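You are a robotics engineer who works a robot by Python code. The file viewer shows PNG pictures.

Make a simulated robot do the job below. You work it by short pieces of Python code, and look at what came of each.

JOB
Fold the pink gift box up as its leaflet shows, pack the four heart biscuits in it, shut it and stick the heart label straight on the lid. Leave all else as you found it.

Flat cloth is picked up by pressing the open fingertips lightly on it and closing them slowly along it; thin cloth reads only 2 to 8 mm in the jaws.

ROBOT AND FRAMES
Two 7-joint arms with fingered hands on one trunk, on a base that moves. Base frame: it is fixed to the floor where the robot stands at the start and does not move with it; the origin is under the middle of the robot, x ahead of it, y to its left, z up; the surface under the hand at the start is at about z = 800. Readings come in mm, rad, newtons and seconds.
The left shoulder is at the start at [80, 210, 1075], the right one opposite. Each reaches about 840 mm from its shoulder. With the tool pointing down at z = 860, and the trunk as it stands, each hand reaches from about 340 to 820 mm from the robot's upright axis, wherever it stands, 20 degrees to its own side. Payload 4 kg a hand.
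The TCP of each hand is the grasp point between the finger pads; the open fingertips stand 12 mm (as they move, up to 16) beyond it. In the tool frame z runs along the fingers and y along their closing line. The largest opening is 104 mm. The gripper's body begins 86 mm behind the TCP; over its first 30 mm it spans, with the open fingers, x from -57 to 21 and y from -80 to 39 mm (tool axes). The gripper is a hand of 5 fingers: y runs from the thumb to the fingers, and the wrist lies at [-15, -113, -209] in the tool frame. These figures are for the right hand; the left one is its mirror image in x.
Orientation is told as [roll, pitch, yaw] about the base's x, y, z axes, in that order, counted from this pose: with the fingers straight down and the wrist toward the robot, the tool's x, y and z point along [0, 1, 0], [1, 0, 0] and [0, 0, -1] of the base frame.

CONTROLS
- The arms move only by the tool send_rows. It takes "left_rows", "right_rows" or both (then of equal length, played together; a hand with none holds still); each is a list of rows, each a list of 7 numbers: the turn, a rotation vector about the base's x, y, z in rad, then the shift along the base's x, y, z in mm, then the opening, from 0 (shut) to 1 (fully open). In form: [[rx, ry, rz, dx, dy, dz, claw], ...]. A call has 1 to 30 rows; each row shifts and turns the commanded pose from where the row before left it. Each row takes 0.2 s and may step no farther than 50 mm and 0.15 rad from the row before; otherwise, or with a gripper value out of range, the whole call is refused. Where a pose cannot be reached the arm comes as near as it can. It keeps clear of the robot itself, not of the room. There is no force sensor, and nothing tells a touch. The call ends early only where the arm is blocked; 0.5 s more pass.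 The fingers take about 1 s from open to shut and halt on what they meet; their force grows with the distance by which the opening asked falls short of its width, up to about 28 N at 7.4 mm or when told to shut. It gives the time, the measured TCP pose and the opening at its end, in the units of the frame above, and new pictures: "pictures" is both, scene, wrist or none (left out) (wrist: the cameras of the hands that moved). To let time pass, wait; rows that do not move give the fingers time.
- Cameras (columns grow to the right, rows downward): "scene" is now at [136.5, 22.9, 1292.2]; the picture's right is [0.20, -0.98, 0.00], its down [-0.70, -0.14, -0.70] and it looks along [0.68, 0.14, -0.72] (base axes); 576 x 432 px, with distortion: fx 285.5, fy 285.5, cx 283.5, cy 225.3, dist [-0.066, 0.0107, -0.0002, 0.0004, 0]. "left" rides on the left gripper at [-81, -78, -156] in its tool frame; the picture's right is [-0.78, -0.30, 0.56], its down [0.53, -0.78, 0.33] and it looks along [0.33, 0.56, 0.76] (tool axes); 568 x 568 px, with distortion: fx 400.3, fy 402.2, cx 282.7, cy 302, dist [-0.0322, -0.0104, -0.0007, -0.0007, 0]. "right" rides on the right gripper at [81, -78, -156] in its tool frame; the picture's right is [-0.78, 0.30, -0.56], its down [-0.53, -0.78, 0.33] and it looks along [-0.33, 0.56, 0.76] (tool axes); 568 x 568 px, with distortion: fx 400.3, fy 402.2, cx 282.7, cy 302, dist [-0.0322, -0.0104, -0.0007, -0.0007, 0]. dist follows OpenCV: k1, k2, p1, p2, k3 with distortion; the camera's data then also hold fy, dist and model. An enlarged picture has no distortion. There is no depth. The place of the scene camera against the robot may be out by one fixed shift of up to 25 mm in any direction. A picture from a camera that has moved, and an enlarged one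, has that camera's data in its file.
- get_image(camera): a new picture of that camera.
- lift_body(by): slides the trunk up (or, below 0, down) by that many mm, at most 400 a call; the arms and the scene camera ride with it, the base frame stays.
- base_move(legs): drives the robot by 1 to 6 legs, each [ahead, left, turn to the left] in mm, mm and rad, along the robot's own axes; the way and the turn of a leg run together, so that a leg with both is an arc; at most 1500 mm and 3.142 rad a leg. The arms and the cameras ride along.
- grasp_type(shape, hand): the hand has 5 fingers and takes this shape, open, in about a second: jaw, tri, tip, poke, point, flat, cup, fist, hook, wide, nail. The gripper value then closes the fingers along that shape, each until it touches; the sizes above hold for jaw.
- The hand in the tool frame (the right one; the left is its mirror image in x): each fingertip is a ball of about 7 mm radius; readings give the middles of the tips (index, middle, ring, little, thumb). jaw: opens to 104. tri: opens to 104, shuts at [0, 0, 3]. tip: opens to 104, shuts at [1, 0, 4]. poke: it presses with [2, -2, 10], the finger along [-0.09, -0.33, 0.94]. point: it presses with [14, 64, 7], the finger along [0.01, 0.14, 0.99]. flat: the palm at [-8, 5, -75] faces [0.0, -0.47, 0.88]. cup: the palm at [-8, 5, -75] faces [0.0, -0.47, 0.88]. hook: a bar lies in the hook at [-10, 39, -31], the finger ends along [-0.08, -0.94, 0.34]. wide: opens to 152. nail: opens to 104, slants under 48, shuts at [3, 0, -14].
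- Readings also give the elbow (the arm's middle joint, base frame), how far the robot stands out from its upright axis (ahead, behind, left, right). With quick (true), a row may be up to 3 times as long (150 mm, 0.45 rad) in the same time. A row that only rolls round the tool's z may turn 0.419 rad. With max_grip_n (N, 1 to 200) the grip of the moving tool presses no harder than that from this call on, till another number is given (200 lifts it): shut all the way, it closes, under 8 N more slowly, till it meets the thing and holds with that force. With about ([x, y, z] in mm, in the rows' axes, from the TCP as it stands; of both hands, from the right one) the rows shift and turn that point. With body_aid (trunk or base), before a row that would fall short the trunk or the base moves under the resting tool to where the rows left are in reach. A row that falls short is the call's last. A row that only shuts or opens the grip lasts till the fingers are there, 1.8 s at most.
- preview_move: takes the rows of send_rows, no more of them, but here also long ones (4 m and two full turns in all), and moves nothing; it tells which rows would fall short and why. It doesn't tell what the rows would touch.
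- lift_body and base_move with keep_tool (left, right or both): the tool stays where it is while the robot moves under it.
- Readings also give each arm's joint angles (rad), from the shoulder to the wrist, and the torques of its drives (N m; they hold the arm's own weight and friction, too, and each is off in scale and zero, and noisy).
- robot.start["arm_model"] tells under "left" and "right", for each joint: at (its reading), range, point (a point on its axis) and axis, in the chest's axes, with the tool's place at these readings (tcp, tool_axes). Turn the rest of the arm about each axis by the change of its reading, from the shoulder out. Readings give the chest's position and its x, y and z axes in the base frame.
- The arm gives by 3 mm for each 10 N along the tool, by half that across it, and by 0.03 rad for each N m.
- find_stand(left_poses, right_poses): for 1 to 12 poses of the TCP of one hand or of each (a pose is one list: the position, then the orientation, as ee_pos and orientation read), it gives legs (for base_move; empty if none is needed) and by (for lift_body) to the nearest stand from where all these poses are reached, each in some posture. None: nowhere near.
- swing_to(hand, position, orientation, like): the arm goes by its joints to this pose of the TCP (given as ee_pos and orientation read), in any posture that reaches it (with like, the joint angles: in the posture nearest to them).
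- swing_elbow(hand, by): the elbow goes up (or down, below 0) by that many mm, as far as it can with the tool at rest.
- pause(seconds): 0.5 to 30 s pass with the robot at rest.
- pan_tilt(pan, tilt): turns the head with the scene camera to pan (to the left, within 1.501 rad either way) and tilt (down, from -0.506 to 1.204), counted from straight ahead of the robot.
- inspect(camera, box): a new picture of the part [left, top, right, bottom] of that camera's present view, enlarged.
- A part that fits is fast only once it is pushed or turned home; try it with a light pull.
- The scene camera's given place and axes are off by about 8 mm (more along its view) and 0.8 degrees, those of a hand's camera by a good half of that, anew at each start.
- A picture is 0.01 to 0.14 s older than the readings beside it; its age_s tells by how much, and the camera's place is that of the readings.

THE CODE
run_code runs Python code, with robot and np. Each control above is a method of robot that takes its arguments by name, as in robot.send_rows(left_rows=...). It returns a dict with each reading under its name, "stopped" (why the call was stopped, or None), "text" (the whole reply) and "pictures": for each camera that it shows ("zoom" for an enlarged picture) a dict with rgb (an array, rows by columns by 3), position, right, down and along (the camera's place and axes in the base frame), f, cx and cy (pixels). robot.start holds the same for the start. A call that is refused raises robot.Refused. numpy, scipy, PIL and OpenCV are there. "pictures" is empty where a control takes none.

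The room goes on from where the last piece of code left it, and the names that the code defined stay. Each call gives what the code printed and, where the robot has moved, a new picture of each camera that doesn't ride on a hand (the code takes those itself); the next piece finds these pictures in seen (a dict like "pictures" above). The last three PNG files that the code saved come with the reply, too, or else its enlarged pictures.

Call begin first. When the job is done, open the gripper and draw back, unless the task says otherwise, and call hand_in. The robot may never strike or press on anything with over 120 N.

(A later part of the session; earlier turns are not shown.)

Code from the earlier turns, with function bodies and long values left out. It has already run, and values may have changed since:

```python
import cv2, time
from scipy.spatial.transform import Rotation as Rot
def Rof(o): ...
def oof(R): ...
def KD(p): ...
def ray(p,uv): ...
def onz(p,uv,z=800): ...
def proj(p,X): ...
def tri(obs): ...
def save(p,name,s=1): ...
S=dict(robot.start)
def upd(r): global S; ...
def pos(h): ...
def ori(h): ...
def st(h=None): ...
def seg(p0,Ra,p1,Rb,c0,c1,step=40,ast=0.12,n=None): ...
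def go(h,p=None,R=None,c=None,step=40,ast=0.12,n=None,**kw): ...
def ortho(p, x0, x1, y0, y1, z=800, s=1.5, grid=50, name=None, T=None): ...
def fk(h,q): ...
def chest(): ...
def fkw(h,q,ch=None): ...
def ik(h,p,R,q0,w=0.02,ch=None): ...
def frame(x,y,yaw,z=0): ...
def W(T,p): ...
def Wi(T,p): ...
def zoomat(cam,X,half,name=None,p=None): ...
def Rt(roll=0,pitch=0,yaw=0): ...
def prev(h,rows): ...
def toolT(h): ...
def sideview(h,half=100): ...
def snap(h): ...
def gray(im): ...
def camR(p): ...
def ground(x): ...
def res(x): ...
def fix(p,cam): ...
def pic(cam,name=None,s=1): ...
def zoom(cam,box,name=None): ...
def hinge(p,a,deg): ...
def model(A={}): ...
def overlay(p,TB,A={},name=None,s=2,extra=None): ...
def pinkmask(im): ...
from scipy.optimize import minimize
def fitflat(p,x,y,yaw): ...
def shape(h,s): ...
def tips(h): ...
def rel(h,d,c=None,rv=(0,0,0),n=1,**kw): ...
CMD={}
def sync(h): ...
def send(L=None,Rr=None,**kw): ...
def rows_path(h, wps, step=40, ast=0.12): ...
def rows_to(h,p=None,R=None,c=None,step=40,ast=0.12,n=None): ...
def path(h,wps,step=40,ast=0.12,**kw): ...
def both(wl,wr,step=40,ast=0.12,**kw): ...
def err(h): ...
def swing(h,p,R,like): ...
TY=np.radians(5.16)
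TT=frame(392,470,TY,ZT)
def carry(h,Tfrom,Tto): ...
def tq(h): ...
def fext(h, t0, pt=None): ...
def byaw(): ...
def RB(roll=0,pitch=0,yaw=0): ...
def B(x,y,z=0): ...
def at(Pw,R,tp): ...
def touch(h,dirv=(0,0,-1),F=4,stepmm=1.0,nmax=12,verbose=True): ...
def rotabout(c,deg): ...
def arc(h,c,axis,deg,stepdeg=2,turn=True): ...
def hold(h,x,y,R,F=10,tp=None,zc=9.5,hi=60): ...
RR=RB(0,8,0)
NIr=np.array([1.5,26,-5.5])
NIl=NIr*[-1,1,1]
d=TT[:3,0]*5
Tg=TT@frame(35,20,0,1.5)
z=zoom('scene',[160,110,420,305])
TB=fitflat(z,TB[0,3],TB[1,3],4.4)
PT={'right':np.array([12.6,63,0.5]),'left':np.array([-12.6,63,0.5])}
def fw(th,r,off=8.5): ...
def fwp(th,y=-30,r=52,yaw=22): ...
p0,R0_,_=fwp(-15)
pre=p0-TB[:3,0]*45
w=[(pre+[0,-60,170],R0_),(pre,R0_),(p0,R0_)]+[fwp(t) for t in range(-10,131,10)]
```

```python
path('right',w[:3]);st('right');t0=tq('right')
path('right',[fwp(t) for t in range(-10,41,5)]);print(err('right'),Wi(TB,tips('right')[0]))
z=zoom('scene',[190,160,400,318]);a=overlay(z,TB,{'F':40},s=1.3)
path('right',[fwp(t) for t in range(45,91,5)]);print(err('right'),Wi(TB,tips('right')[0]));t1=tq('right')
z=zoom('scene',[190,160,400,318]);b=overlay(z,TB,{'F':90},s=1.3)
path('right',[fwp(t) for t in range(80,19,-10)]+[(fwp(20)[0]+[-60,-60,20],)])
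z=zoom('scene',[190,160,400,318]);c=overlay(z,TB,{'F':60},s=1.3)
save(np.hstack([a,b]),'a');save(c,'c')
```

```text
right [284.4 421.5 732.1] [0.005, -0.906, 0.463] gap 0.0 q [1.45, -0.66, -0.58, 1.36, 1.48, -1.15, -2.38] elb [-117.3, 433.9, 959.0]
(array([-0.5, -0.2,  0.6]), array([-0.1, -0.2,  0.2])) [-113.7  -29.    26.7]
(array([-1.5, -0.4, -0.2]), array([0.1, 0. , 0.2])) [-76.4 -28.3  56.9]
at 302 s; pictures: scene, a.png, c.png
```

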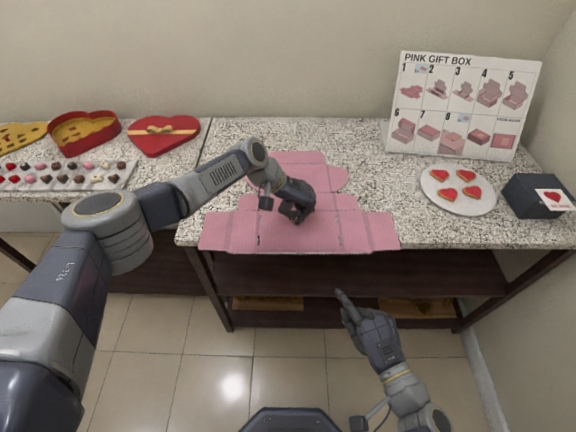

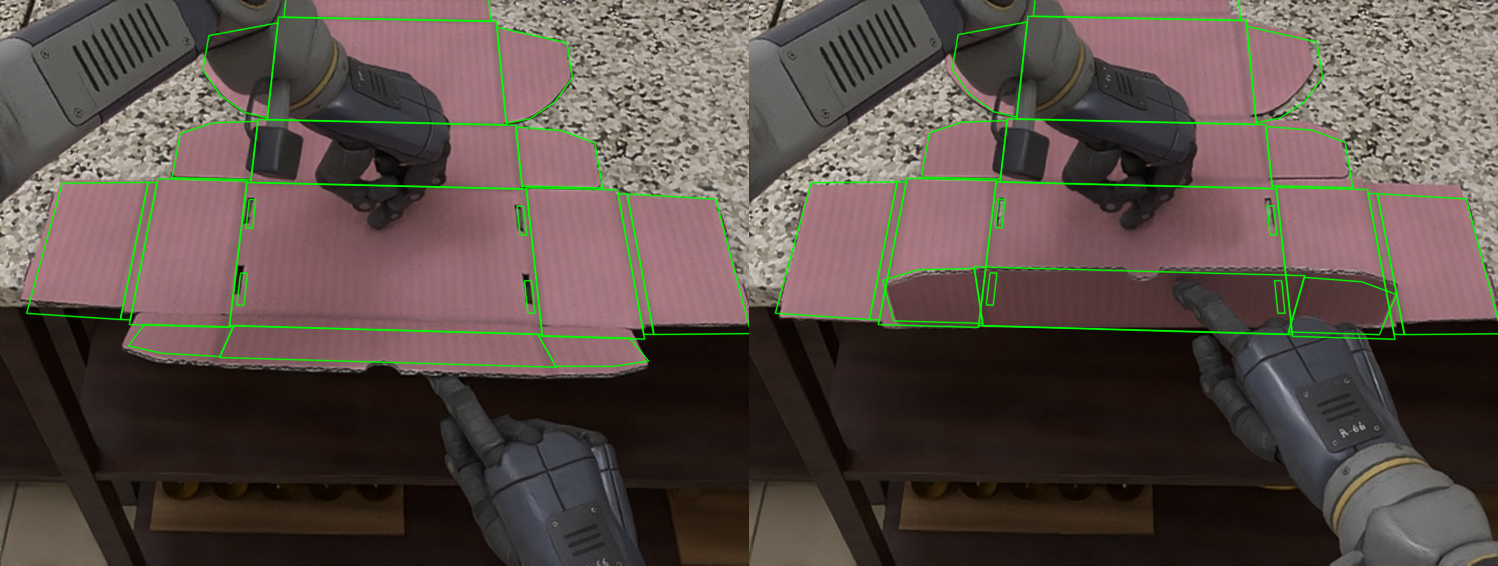

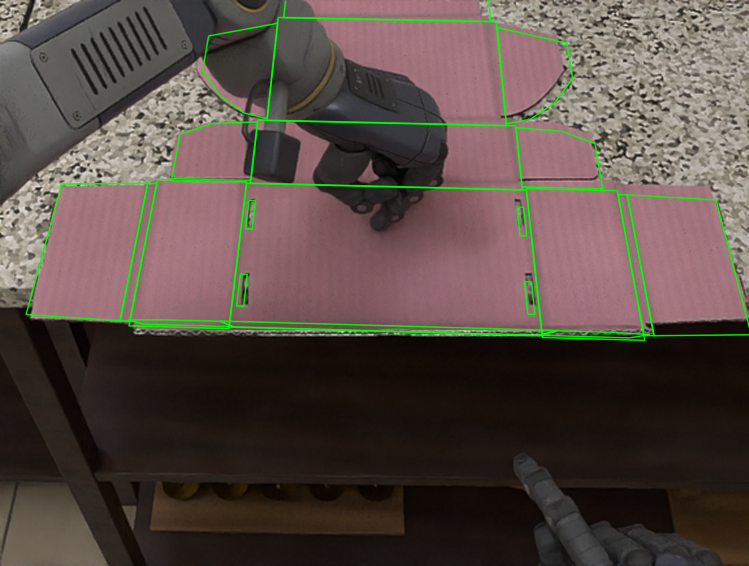

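```python
def render(p,T,A,ss=2):
    H,Wd=p['rgb'].shape[:2];im=np.zeros((H*ss,Wd*ss),'u1')
    for n,pts in model(A).items():
        if n.startswith('slot'):continue
        X=pts@T[:3,:3].T+T[:3,3]
        if ((X-p['position'])@p['along']).min()<20: continue
        cv2.fillPoly(im,[np.round(np.clip((proj(p,X)+.5)*ss-.5,-3000,3000)*16).astype('i')],255,cv2.LINE_8,4)
    return cv2.resize(im,(Wd,H),interpolation=cv2.INTER_AREA).astype('f')/255
def classes(p):
    im=p['rgb'];pk=pinkmask(im)&(im.max(2)>55)
    pk=cv2.morphologyEx(pk.astype('u1'),cv2.MORPH_OPEN,np.ones((3,3)))>0
    g=im.astype('f');br=(g.mean(2)>105)&~pinkmask(im)&(g[...,0]>=g[...,2])
    bg=(cv2.morphologyEx(br.astype('u1'),cv2.MORPH_CLOSE,np.ones((7,7)))>0)&~pk
    return pk.astype('f'),bg.astype('f')
def fit(ps,T,A,free=(),pose=True):
    if isinstance(ps,dict):ps=[ps]
    cl=[classes(p) for p in ps];free=list(free)
    y0=np.degrees(np.arctan2(T[1,0],T[0,0]))
    def un(v):
        v=list(v);A2=dict(A)
        if pose: T2=frame(v[0],v[1],np.radians(v[2]/3),T[2,3]);v=v[3:]
        else: T2=T
        A2.update(zip(free,v));return T2,A2
    def cost(v):
        T2,A2=un(v);c=0
        for p,(pk,bg) in zip(ps,cl):
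            m=render(p,T2,A2);c+=(m*bg).sum()+((1-m)*pk).sum()
        return c
    v0=np.array(([T[0,3],T[1,3],y0*3] if pose else [])+[A.get(k,0) for k in free],float)
    for sz in (8,3):
        r=minimize(cost,v0,method='Nelder-Mead',options=dict(initial_simplex=np.vstack([v0,v0+sz*np.eye(len(v0))]),xatol=.15,fatol=2,maxfev=150*len(v0)));v0=r.x
    T2,A2=un(r.x);print('pose',T2[:2,3],round(np.degrees(np.arctan2(T2[1,0],T2[0,0])),2),{k:round(float(A2[k]),1) for k in free},round(float(r.fun)))
    return T2,A2
A={'F':55}
z=zoom('scene',[160,110,420,305]);TB,A=fit(z,TB,A)
path('right',[fwp(20,0,47),fwp(45,0,47)]);path('right',[fwp(t,0,47) for t in range(50,126,5)]);print(err('right'),Wi(TB,tips('right')[0]))
z=zoom('scene',[190,160,400,318]);b=overlay(z,TB,{'F':125},s=1.3)
path('right',[fwp(t,0,47) for t in range(115,49,-10)]+[(fwp(50)[0]+[-60,-60,20],)])
z=zoom('scene',[190,160,400,318]);c=overlay(z,TB,{'F':90},s=1.3)
save(np.hstack([b,c]),'a');overlay(pic('right'),TB,{'F':90},'r',1.3);
```

```text
pose [431. 491.] 6.4 {} 1136
(array([0.5, 0.8, 0.8]), array([ 0.3, -0.4,  0.4])) [-46.7   2.   47. ]
at 310 s; pictures: scene, a.png, r.png
```

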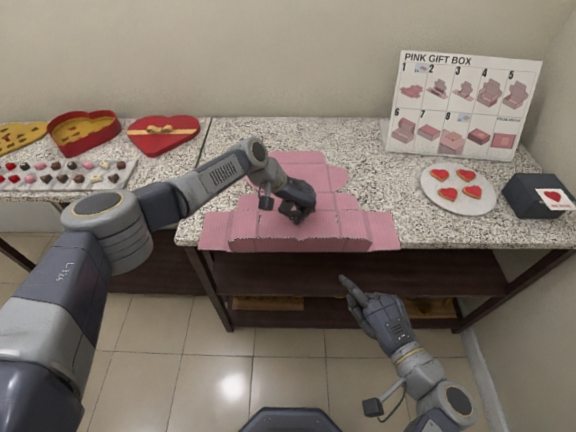

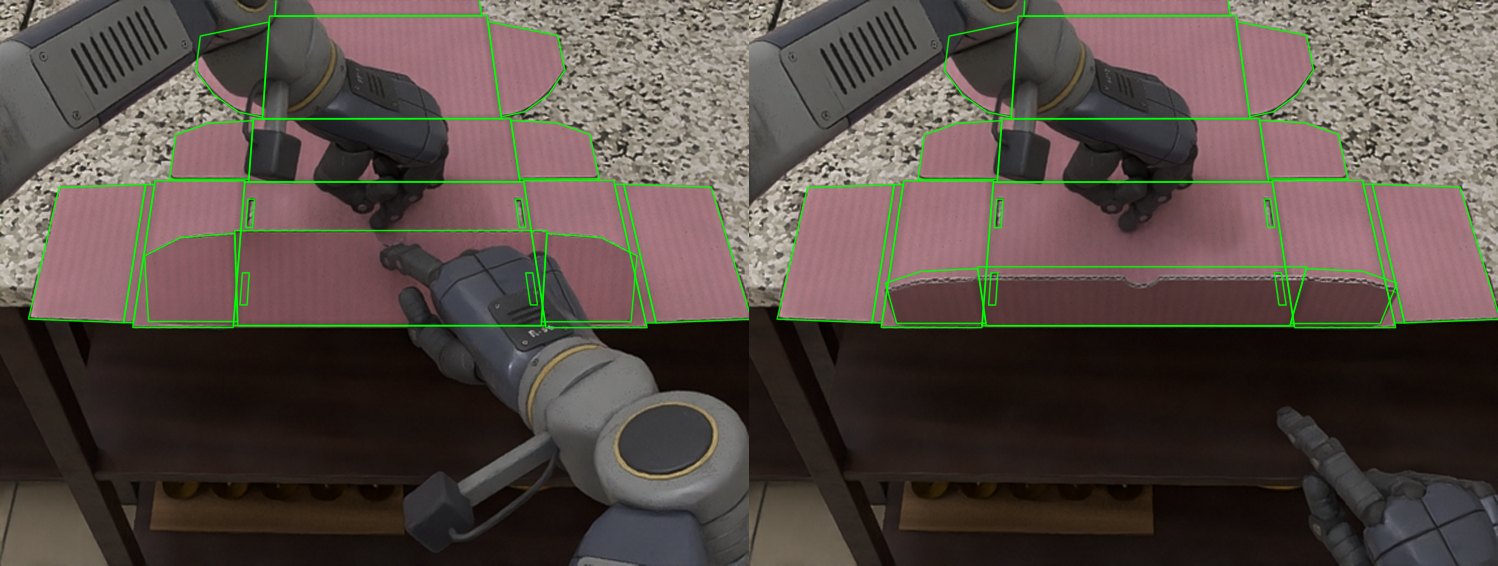

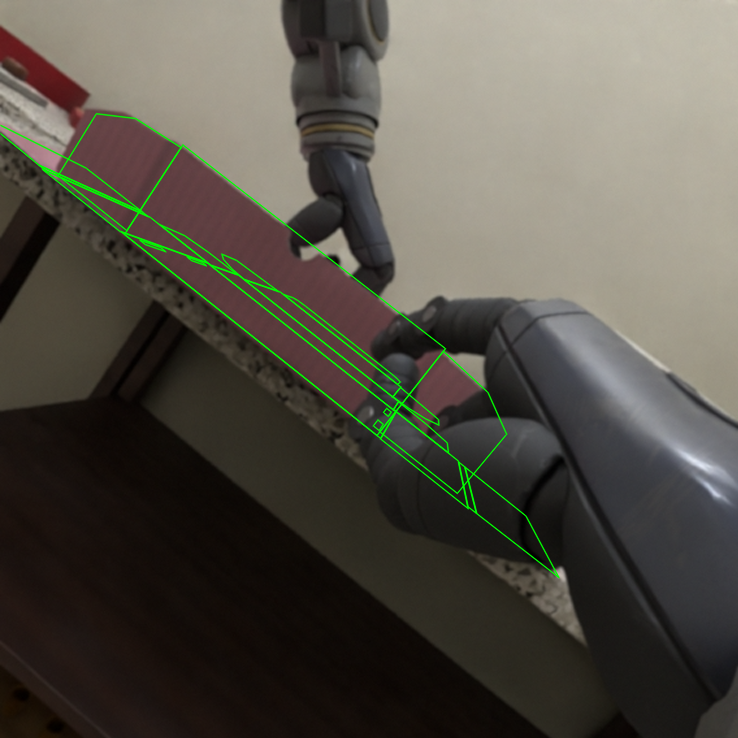

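```python
path('right',[fwp(50,0,47),fwp(70,0,47)]);path('right',[fwp(t,0,47) for t in list(range(75,131,5))+[132]]);print(err('right'),Wi(TB,tips('right')[0]))
path('right',[fwp(t,0,47) for t in range(120,59,-10)]+[(fwp(60)[0]+[-40,-40,20],),(W(TT,[-80,-250,170]),Rt(0,-20,30))])
z=zoom('scene',[190,160,400,318]);c=overlay(z,TB,{'F':90},'c',s=2)
```

```text
(array([-1.4, -1.7,  0.5]), array([ 0.1, -0. ,  0.4])) [-44.9  -0.3  40.7]
at 319 s; pictures: scene, c.png
```

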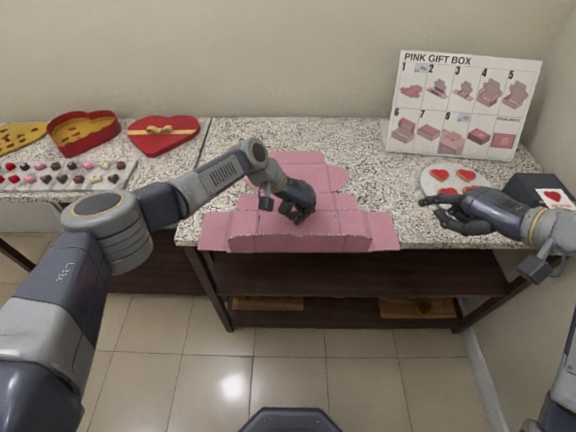

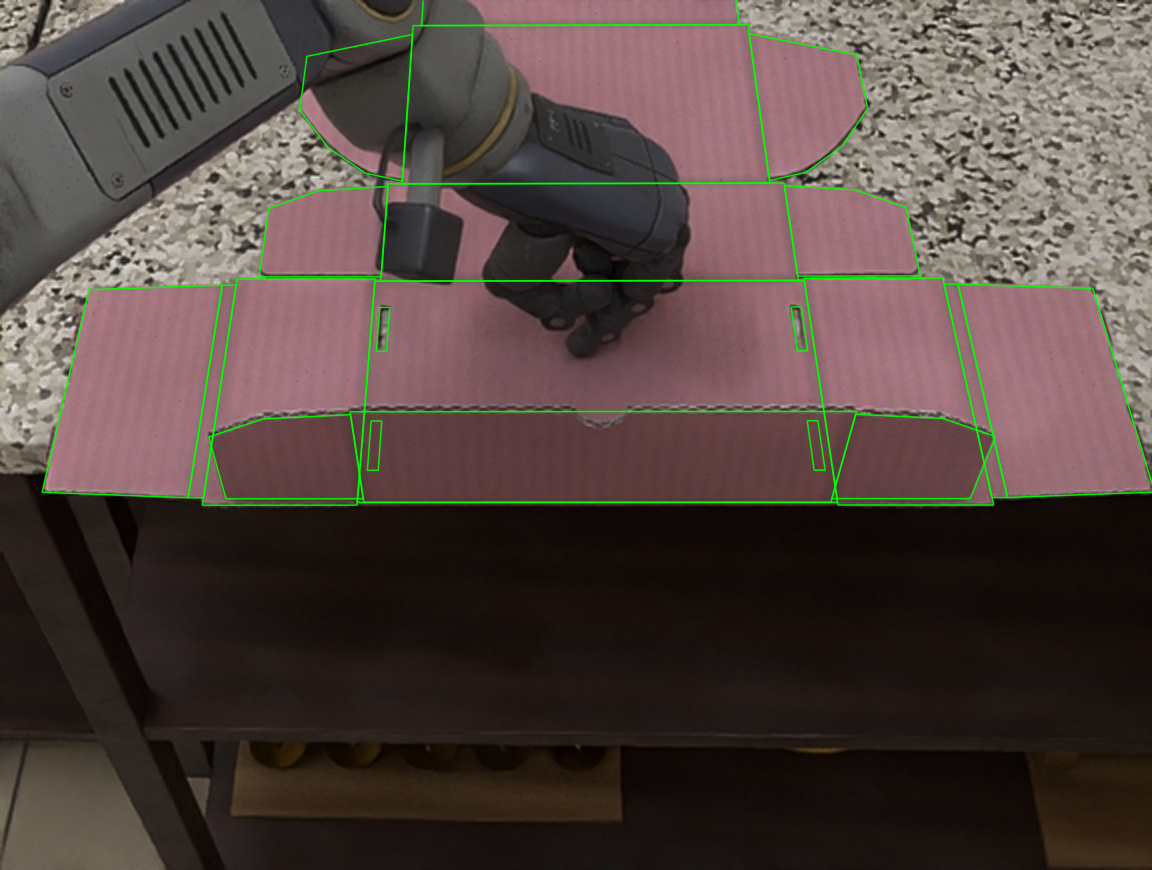

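```python
A={'F':91}
path('left',[(CMD['left'][0]+[0,0,40],),(B(-20,120,170),RB(0,0,-40))])
shape('left','jaw');go('left',c=0.45,n=2)
z=zoom('scene',[160,110,420,305]);TB,A=fit(z,TB,A)
path('left',[(B(-66,40,130),RB(0,0,0))]);go('left',B(-66,40,45),step=20)
go('left',c=0,n=1,max_grip_n=15);go('left',n=2);st('left');print(S['left_fingertips'])
pic('left','l');
```

```text
pose [430.7 491.1] 6.33 {} 1208
left [364.2 522.2 845.4] [0.003, 0.0, 0.11] gap 0.1 q [0.24, 1.62, -2.09, 1.57, 0.87, -1.02, 1.72] elb [173.5, 776.9, 1207.8]
[[-4.8, 5.0, 2.6], [10.8, 3.5, 3.8], [26.7, 2.7, -0.1], [43.4, 1.1, -13.0], [0.3, -7.6, 2.7]]
at 330 s; pictures: scene, l.png
```

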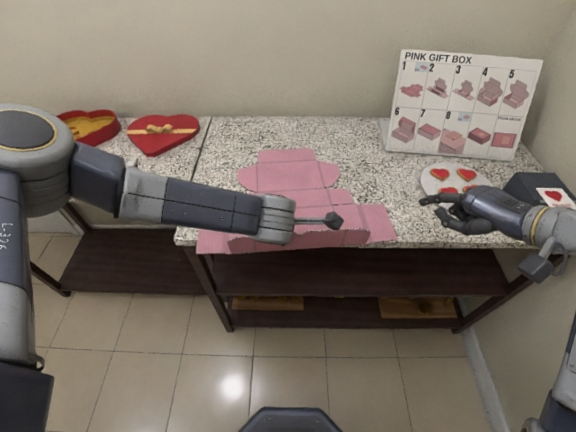

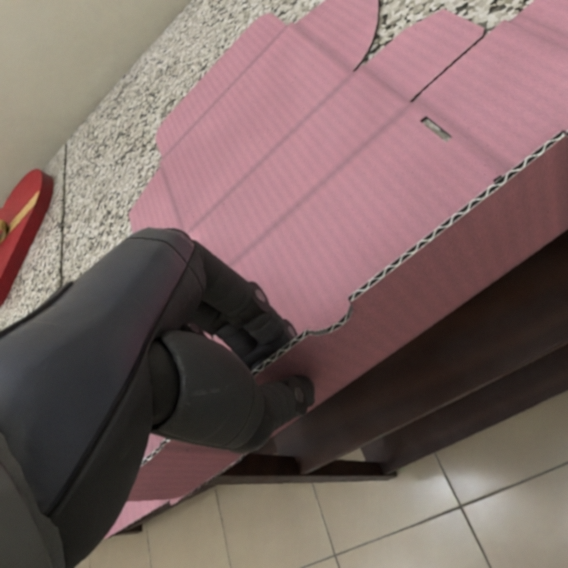

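```python
z=zoom('scene',[160,110,420,305]);TB,A=fit(z,TB@frame(3,0,0.1),A)
def interpT(Ta,Tb,f):
    ya=np.arctan2(Ta[1,0],Ta[0,0]);yb=np.arctan2(Tb[1,0],Tb[0,0]);dy=(yb-ya+np.pi)%(2*np.pi)-np.pi
    p=Ta[:3,3]*(1-f)+Tb[:3,3]*f;return frame(p[0],p[1],ya+dy*f,p[2])
def movebox(h,Ta,Tb,n):
    return [carry(h,Ta,interpT(Ta,Tb,(i+1)/n))+(None,1) for i in range(n)]
rel('left',[0,0,2.5])
Tg=TT@frame(75,50,np.radians(-45),1.5)
w=movebox('left',TB,Tg,20);print(prev('left',rows_path('left',w)))
path('left',w);st('left')
z=zoom('scene',[140,110,440,335]);TB,A=fit(z,Tg,A);overlay(z,TB,A,'o');
```

```text
pose [437.7 497. ] 11.31 {} 2107
every row is in reach
left fingertips at the last pose, as now bent (base frame): [[438.0, 596.0, 847.0], [448.0, 608.0, 846.0], [459.0, 620.0, 850.0], [469.0, 633.0, 863.0], [432.0, 609.0, 847.0]]
left [436.7 601.9 850.2] [0.0, 0.001, -0.78] gap 0.0 q [0.53, 1.46, -1.87, 1.13, 1.86, -0.64, -0.42] elb [126.0, 848.4, 1154.7]
pose [473.7 533.6] -31.35 {} 1233
at 335 s; pictures: scene, o.png
```

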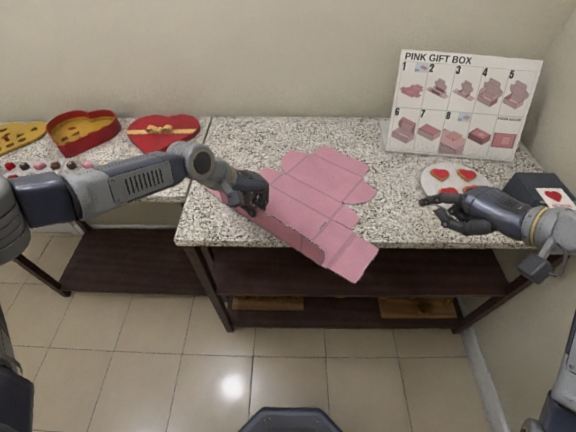

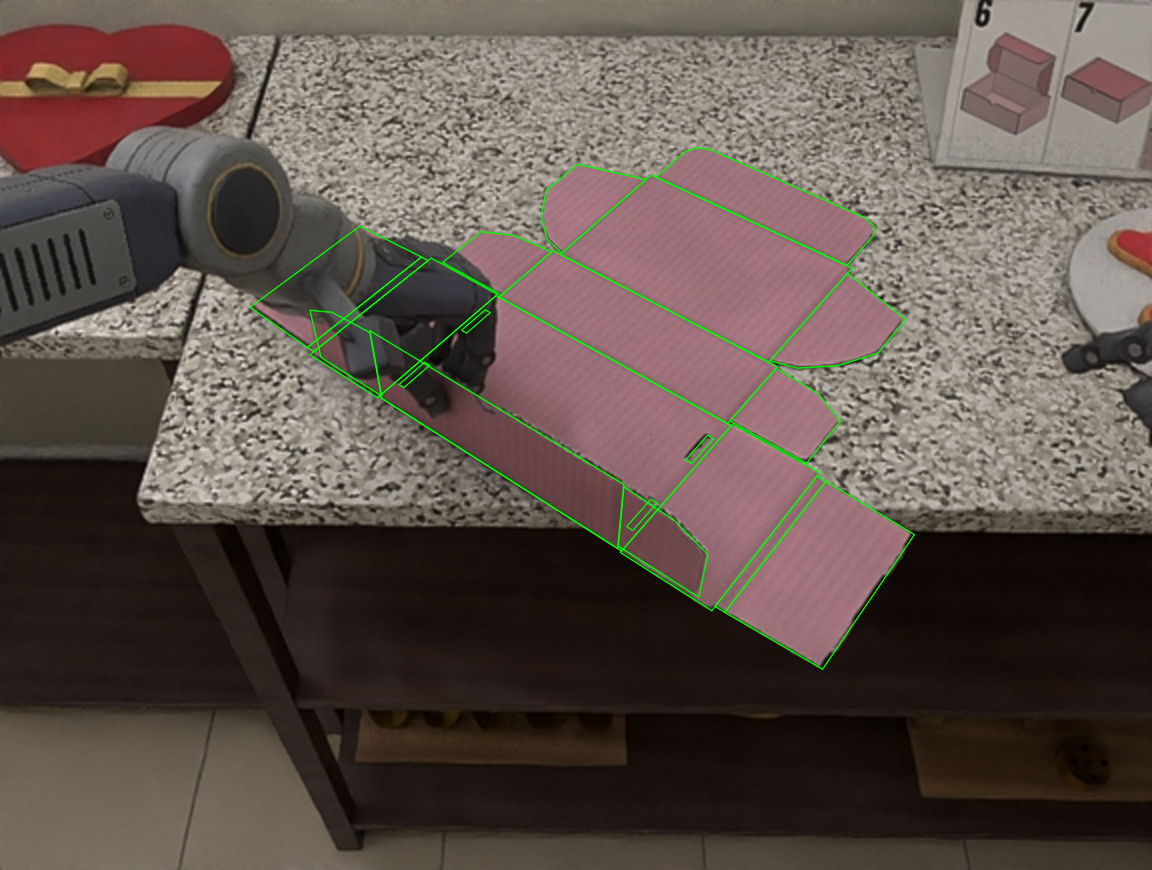

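```python
Tg=TT@frame(62,50,np.radians(-90),1.5)
w=movebox('left',TB,Tg,22);print(prev('left',rows_path('left',w)))
path('left',w);rel('left',[0,0,-2]);go('left',c=0.45,n=3);st('left')
path('left',[(CMD['left'][0]+[0,0,60],),(W(TT,[60,260,170]),Rt(0,0,-70))])
z=zoom('scene',[170,130,460,348]);TB,A=fit(z,Tg,A);overlay(z,TB,A,'o');print(Wi(TT,TB[:3,3]))
```

```text
left hand would fall short: row 18, 20, 21 (row 18: joint 4 at its end (1 is at the shoulder); short by 3.0 mm and 0.035 rad; no clear posture reaches the last pose from here; it does with the base 100.0 mm ahead and 0.0 to the left; it does with the tool turned by [0.314, -0.419, 0.0] rad about the base axes; with body_aid the robot looks for a place from which the rows are in reach)
left fingertips at the last pose, as now bent (base frame): [[477.0, 594.0, 846.0], [496.0, 594.0, 847.0], [512.0, 594.0, 851.0], [528.0, 591.0, 863.0], [485.0, 607.0, 847.0]]
left [473.7 604.7 848.2] [-0.003, 0.005, -1.509] gap 44.5 q [0.02, 1.36, -1.48, 0.03, 2.13, -1.42, -1.71] elb [185.8, 713.3, 1120.0]
pose [456.3 529.6] -74.83 {} 1010
[69.4 53.5  1.5]
at 345 s; pictures: scene, o.png
```

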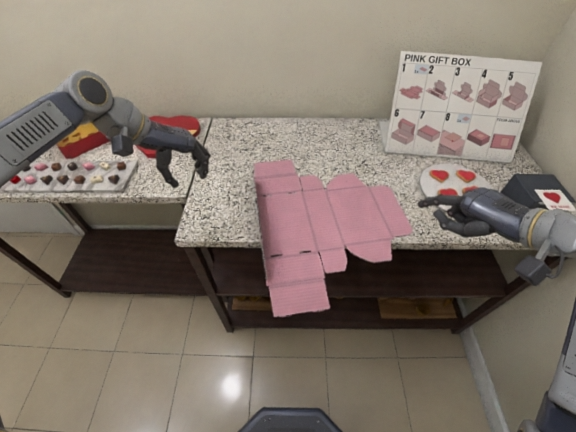

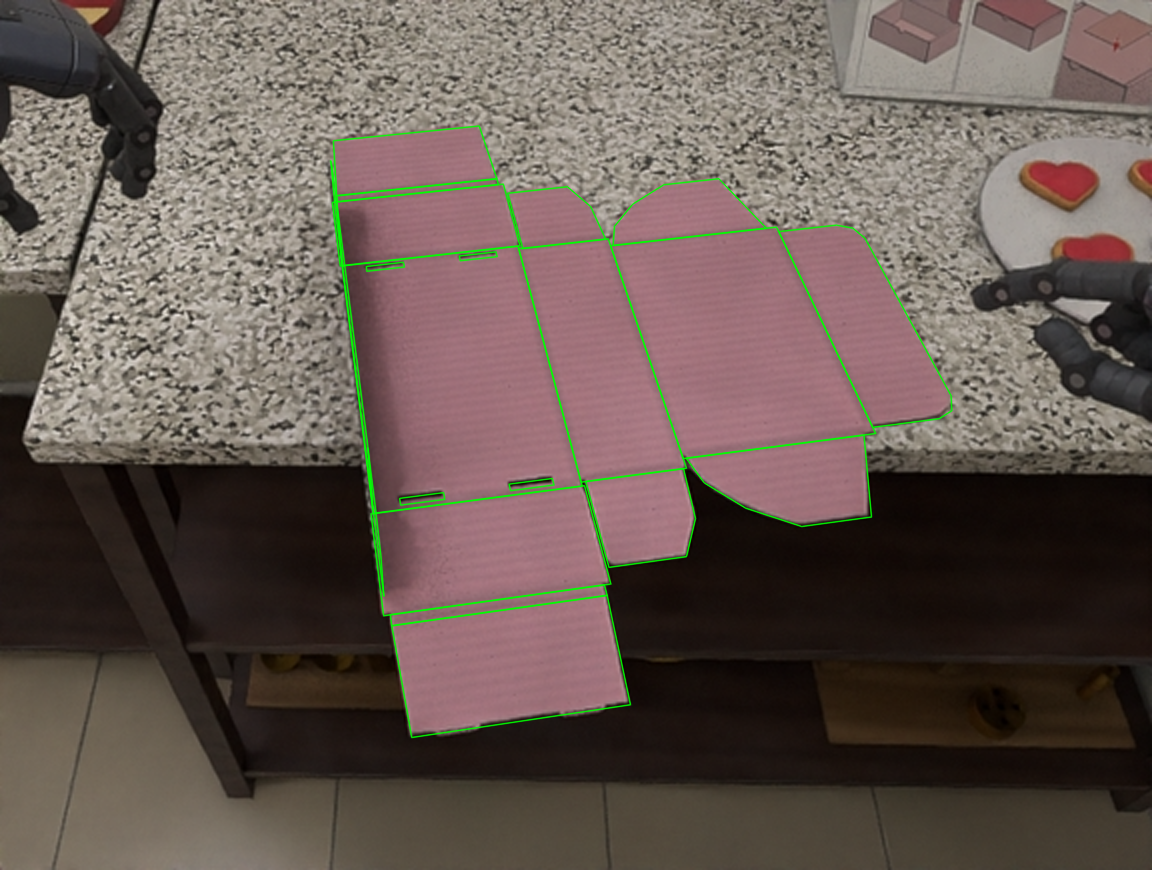

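```python
def rebase(legs=None,lift=None):
    if legs: upd(robot.base_move(legs=legs))
    if lift: upd(robot.lift_body(by=lift))
    sync('left');sync('right');print(S['robot x, y, heading'],S['chest position'])
def look(box=None,cen=None,half=150,free=(),pose=True,name='o',T=None):
    global TB,A
    z=zoom('scene',box) if box else zoomat('scene',B(40,0,30) if cen is None else cen,half)
    TB,A=fit(z,TB if T is None else T,A,free,pose)
    if name: overlay(z,TB,A,name)
    return z
go('right',W(TT,[-60,-330,230]),Rt(0,-20,20))
rebase([[140,0,0]]);r=upd(robot.pan_tilt(pan=0.05,tilt=1.1))
look(half=200,name=None)
path('left',[(B(-66,30,130),RB(0,0,4))]);go('left',B(-66,30,45),step=20)
go('left',c=0,n=1);go('left',n=2);rel('left',[0,0,2])
Tg=TT@frame(54,50,np.radians(-93),1.5)
path('left',movebox('left',TB,Tg,10));st('left')
look(half=200,T=Tg);print(Wi(TT,TB[:3,3]))
```

```text
[-21.8, 456.7, 0.101] [-18.1, 457.2, 1181.3]
pose [454.8 531.2] -74.71 {} 1839
left [469.1 590.5 850.4] [0.002, -0.004, -1.464] gap 0.2 q [0.65, 1.36, -1.74, 1.32, 1.99, -0.98, -1.1] elb [238.4, 889.5, 1122.6]
pose [464.9 517.1] -70.34 {} 2034
[76.8 40.3  1.5]
at 359 s; pictures: scene, o.png
```

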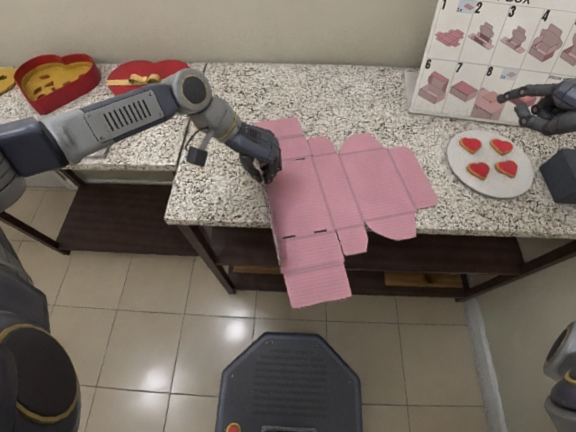

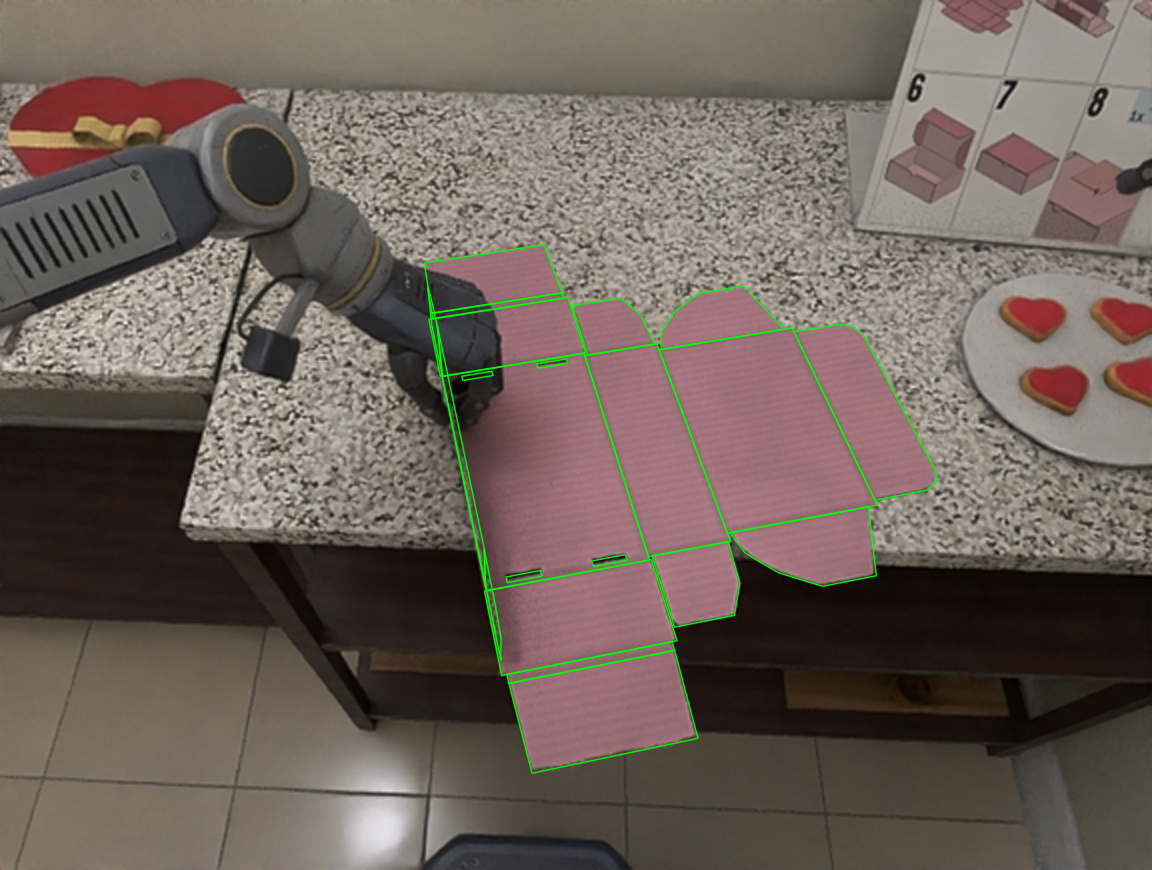

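```python
Tg=TT@frame(54,50,np.radians(-91),1.5)
path('left',movebox('left',TB,Tg,10));st('left')
look(half=200,T=Tg,name=None);print(Wi(TT,TB[:3,3]))
if abs(np.degrees(byaw()-TY)+91)>2:
    path('left',movebox('left',TB,Tg,6));look(half=200,T=Tg,name=None);print(Wi(TT,TB[:3,3]))
rel('left',[0,0,-2]);go('left',c=0.45,n=3)
path('left',[(CMD['left'][0]+[0,0,60],),(W(TT,[60,260,170]),Rt(0,0,-70))])
look(half=200,free=['F']);print(Wi(TT,TB[:3,3]))
```

```text
left [465.9 594.5 848.1] [0.003, -0.005, -1.728] gap 0.2 q [0.58, 1.34, -1.7, 1.18, 2.06, -1.18, -1.39] elb [251.8, 870.5, 1116.9]
pose [438.3 526. ] -87.67 {} 1911
[51.2 51.6  1.5]
pose [436.8 525.7] -88.95 {'F': 89.3} 1311
[49.6 51.4  1.5]
at 367 s; pictures: scene, o.png
```

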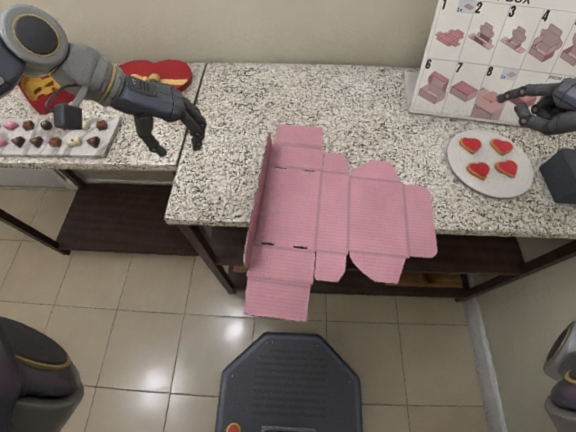

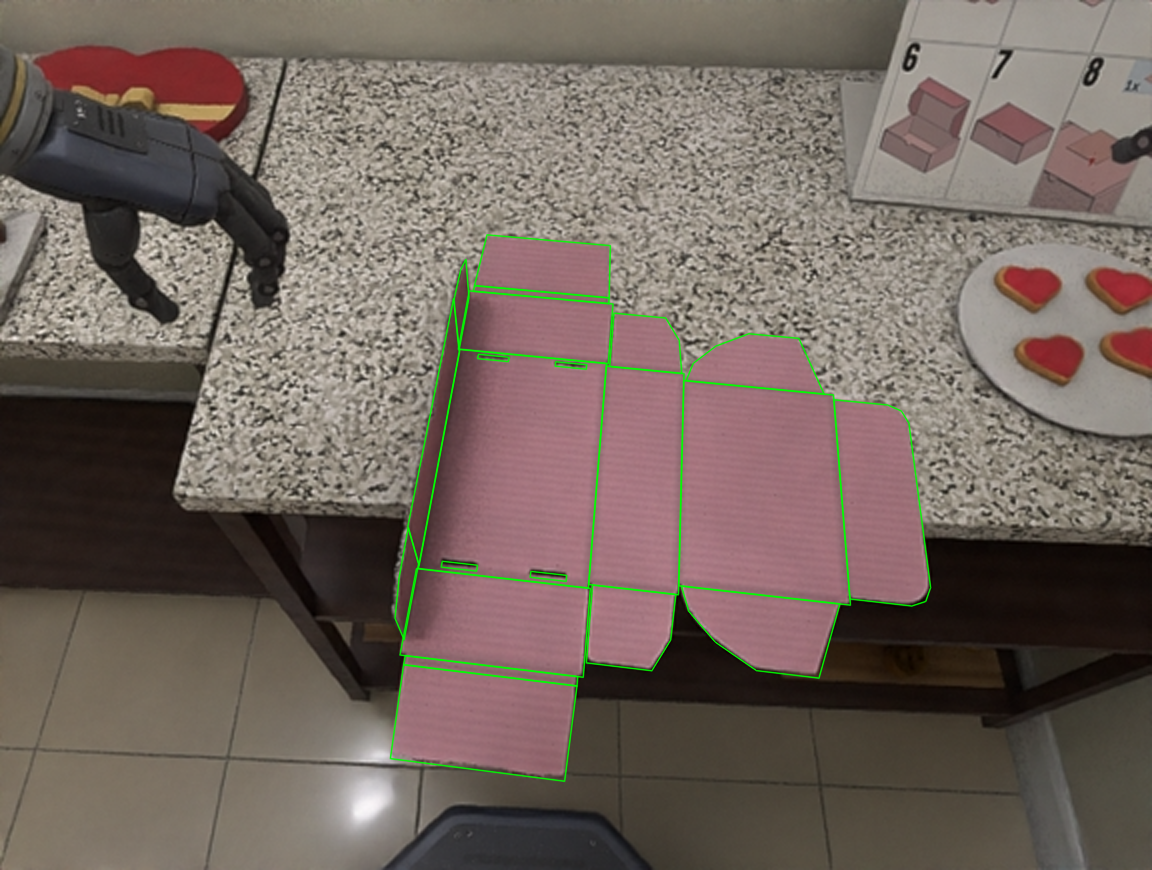

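```python
shape('left','poke')
go('left',at(B(20,10,130),RB(),[-1,0,3]),RB(0,0,0))
hold('left',20,10,RB(0,0,0),F=9)
def e(a): a=np.radians(a);return np.array([np.cos(a),np.sin(a)])
def bwp(th,r2=152,y=-68,dl=None,yaw=105,pitch=-50,extra=16):
    dl=0.66*np.clip(th,0,30+0.08*th) if dl is None else dl
    ph=th+dl;q=np.array([66.5,0])+69*e(th)+r2*e(ph)+e(ph-90)*9-np.array([0,extra])
    R=RB(0,pitch,yaw);return (at(B(q[0],y,q[1]),R,PT['right']),R,None)
p0,R0_,_=bwp(-2)
pre=p0-TT[:3,0]*55
w=[(pre+[0,-20,150],R0_),(pre,R0_),(p0,R0_)]
w2=[bwp(t,yaw=105+0.35*t,pitch=-50+0.15*t) for t in range(0,73,4)]
print(prev('right',rows_path('right',w+w2)[:30]))
```

```text
0 [449.4 507.1 813.3] [ 1.5 -1.8  1.1] [ 0.3 -0.7  1.9]
1 [449.4 507.1 812. ] [ 0.3 -2.4  1.9] [ 1.1 -1.6  3.1]
2 [449.4 507.1 810.7] [ 0.6 -0.6  2.5] [ 0.4 -1.7  6.2]
3 [449.4 507.1 809.4] [ 0.5 -0.4  3.6] [ 1.4 -0.3  6.4]
4 [449.4 507.1 808.1] [ 2.1 -1.2  4.8] [ 2.1 -1.6 10.2]
every row is in reach
right fingertips at the last pose, as now bent (base frame): [[369.0, 412.0, 1001.0], [314.0, 337.0, 1000.0], [319.0, 323.0, 1002.0], [325.0, 312.0, 1005.0], [335.0, 390.0, 1001.0]]
at 375 s; pictures: scene
```

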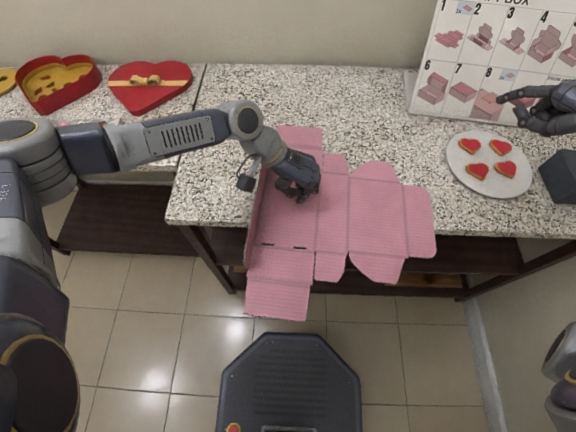

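```python
path('right',w);st('right');print(Wi(TB,tips('right')[0]))
a=zoomat('scene',B(100,0,50),170)
path('right',w2[:11],step=20);st('right')
b=zoomat('scene',B(100,0,50),170)
save(np.hstack([overlay(a,TB,A,s=1.3),overlay(b,TB,dict(A,B=40,lid=22),s=1.3)]),'a')
```

```text
right [338.5 215.9 723.3] [-0.003, -0.871, 0.283] gap 0.0 q [1.37, -0.41, -0.01, 1.42, 1.53, -1.52, -2.13] elb [36.0, 388.5, 914.4]
[283.9 -68.8 -32.4]
right [336.6 295.2 917.9] [0.007, -0.77, 0.52] gap 96.0 q [1.27, -0.6, -0.14, 2.25, 1.34, -1.59, -1.49] elb [0.6, 427.1, 945.9]
at 383 s; pictures: scene, a.png
```

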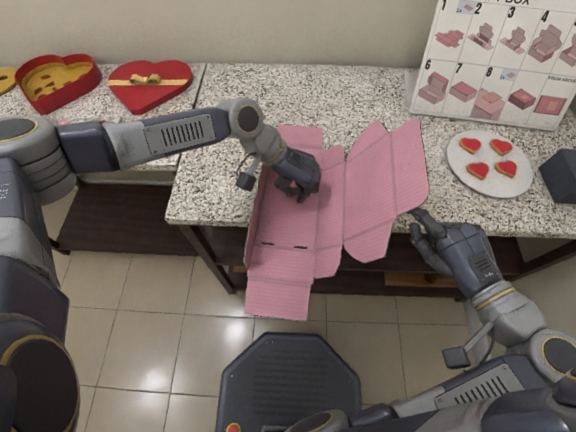

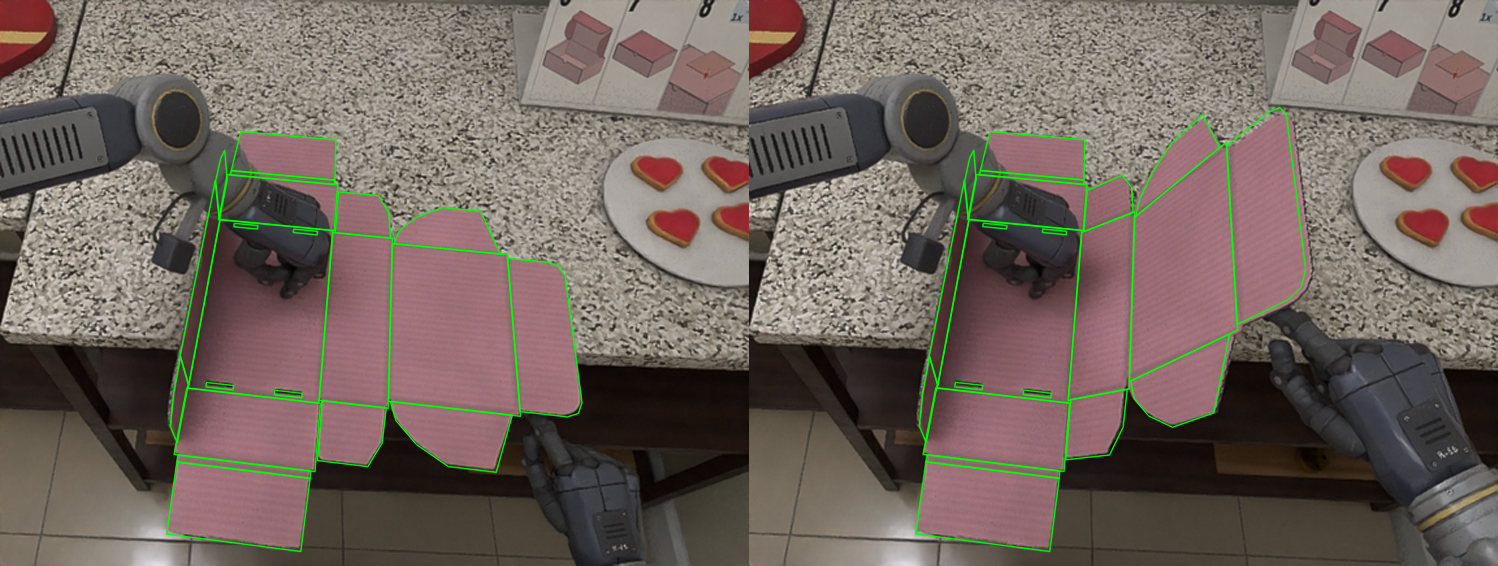

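```python
f=lambda t:bwp(t,yaw=105+0.35*t,pitch=-50+0.15*t)
path('right',[f(t) for t in range(44,77,4)],step=20);st('right')
a=zoomat('scene',B(60,0,80),170);a=overlay(a,TB,dict(A,B=76,lid=24),s=1.3)
path('right',[f(t) for t in range(72,19,-6)],step=30)
path('right',[(CMD['right'][0]+[-10,-50,-5],),(CMD['right'][0]+[-10,-130,100],)])
A.update(B=42,lid=0)
z=look(cen=B(60,0,60),half=190,free=['B','lid'],name=None)
save(np.hstack([a,overlay(z,TB,A,s=1.3)]),'a');st()
```

```text
right [340.  414.6 966.3] [0.005, -0.677, 0.741] gap 0.0 q [1.26, -0.78, -0.7, 2.45, 0.83, -1.53, -1.34] elb [-21.7, 455.1, 978.7]
pose [436.7 527. ] -88.91 {'B': 44.0, 'lid': 5.0} 1669
left [449.9 505.2 811.8] [0.005, -0.003, -1.554] gap 0.0 q [0.45, 1.29, -1.8, 1.28, 1.93, -0.86, -1.04] elb [276.2, 843.5, 1104.6]
right [329.9 113.6 958.7] [0.006, -0.809, 0.426] gap 0.0 q [1.48, 0.04, -0.0, 1.95, 1.56, -1.84, -1.16] elb [76.5, 262.3, 883.7]
at 390 s; pictures: scene, a.png
```

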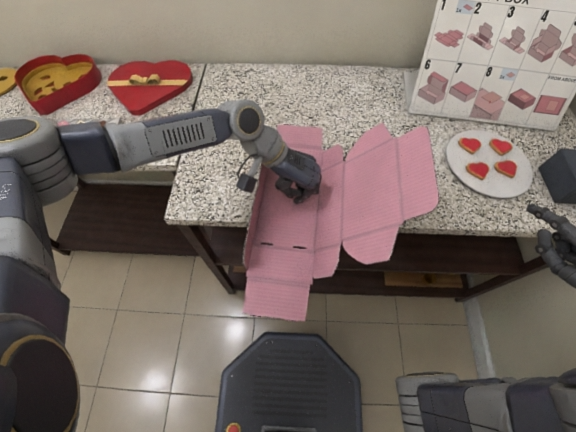

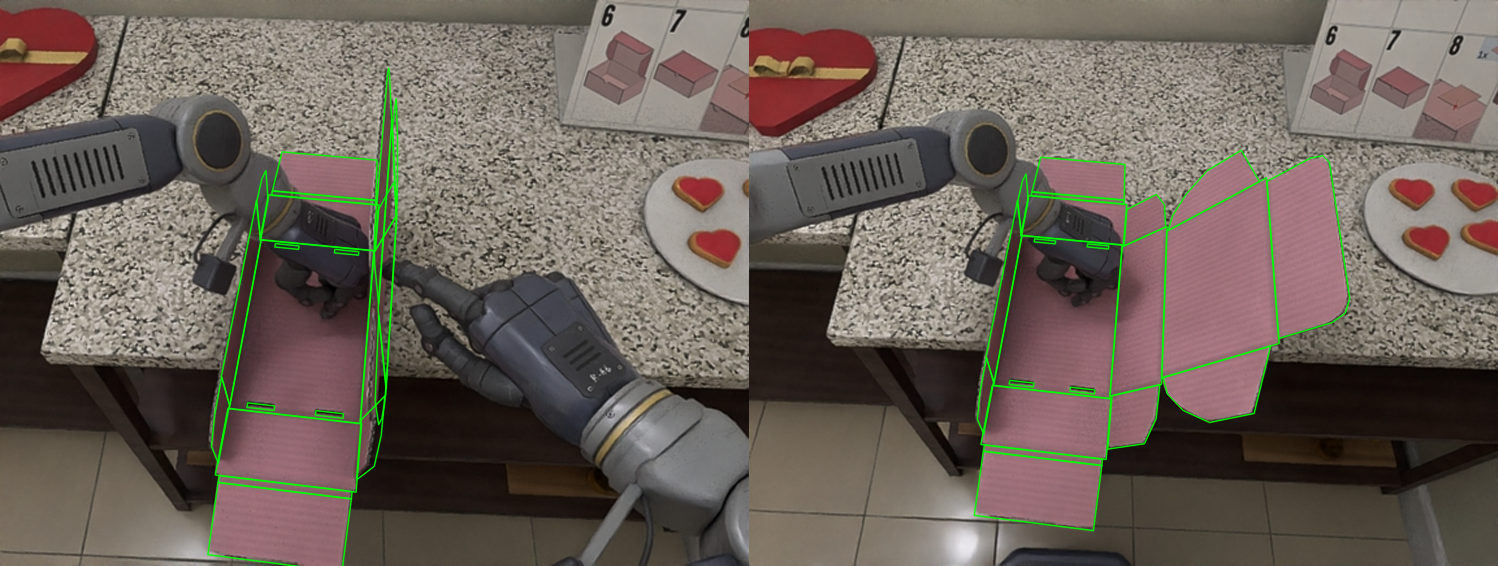

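```python
path('left',[(CMD['left'][0]+[0,0,60],),(W(TT,[40,300,200]),Rt(0,0,-70))])
go('right',W(TT,[-150,-330,230]),Rt(0,-30,30))
def drive_to(x,y,h):
    x0,y0,h0=S['robot x, y, heading'];d=Rot.from_euler('z',-h0).apply([x-x0,y-y0,0])
    legs=[]
    if np.linalg.norm(d)>3: legs.append([float(d[0]),float(d[1]),0.])
    if abs(h-h0)>0.01: legs.append([0.,0.,float(h-h0)])
    rebase(legs)
drive_to(5,560,-0.36);st()
r=upd(robot.pan_tilt(pan=0.3,tilt=1.1))
z=look(cen=B(60,0,60),half=200,free=['B','lid'])
```

```text
[6.0, 559.5, -0.357] [6.5, 562.0, 1182.0]
left [ 526.1  656.4 1002.5] [0.0, 0.0, -1.595] gap 0.0 q [1.26, 1.67, -1.56, 1.59, 2.2, -1.2, -1.0] elb [323.5, 977.3, 1210.6]
right [ 126.8  135.4 1031.5] [0.007, -0.523, 0.155] gap 0.0 q [1.85, 0.44, -0.39, 2.11, 1.77, -2.02, -0.69] elb [-69.7, 253.8, 904.0]
pose [439.  525.1] -88.77 {'B': 41.1, 'lid': 9.0} 2110
at 398 s; pictures: scene, o.png
```

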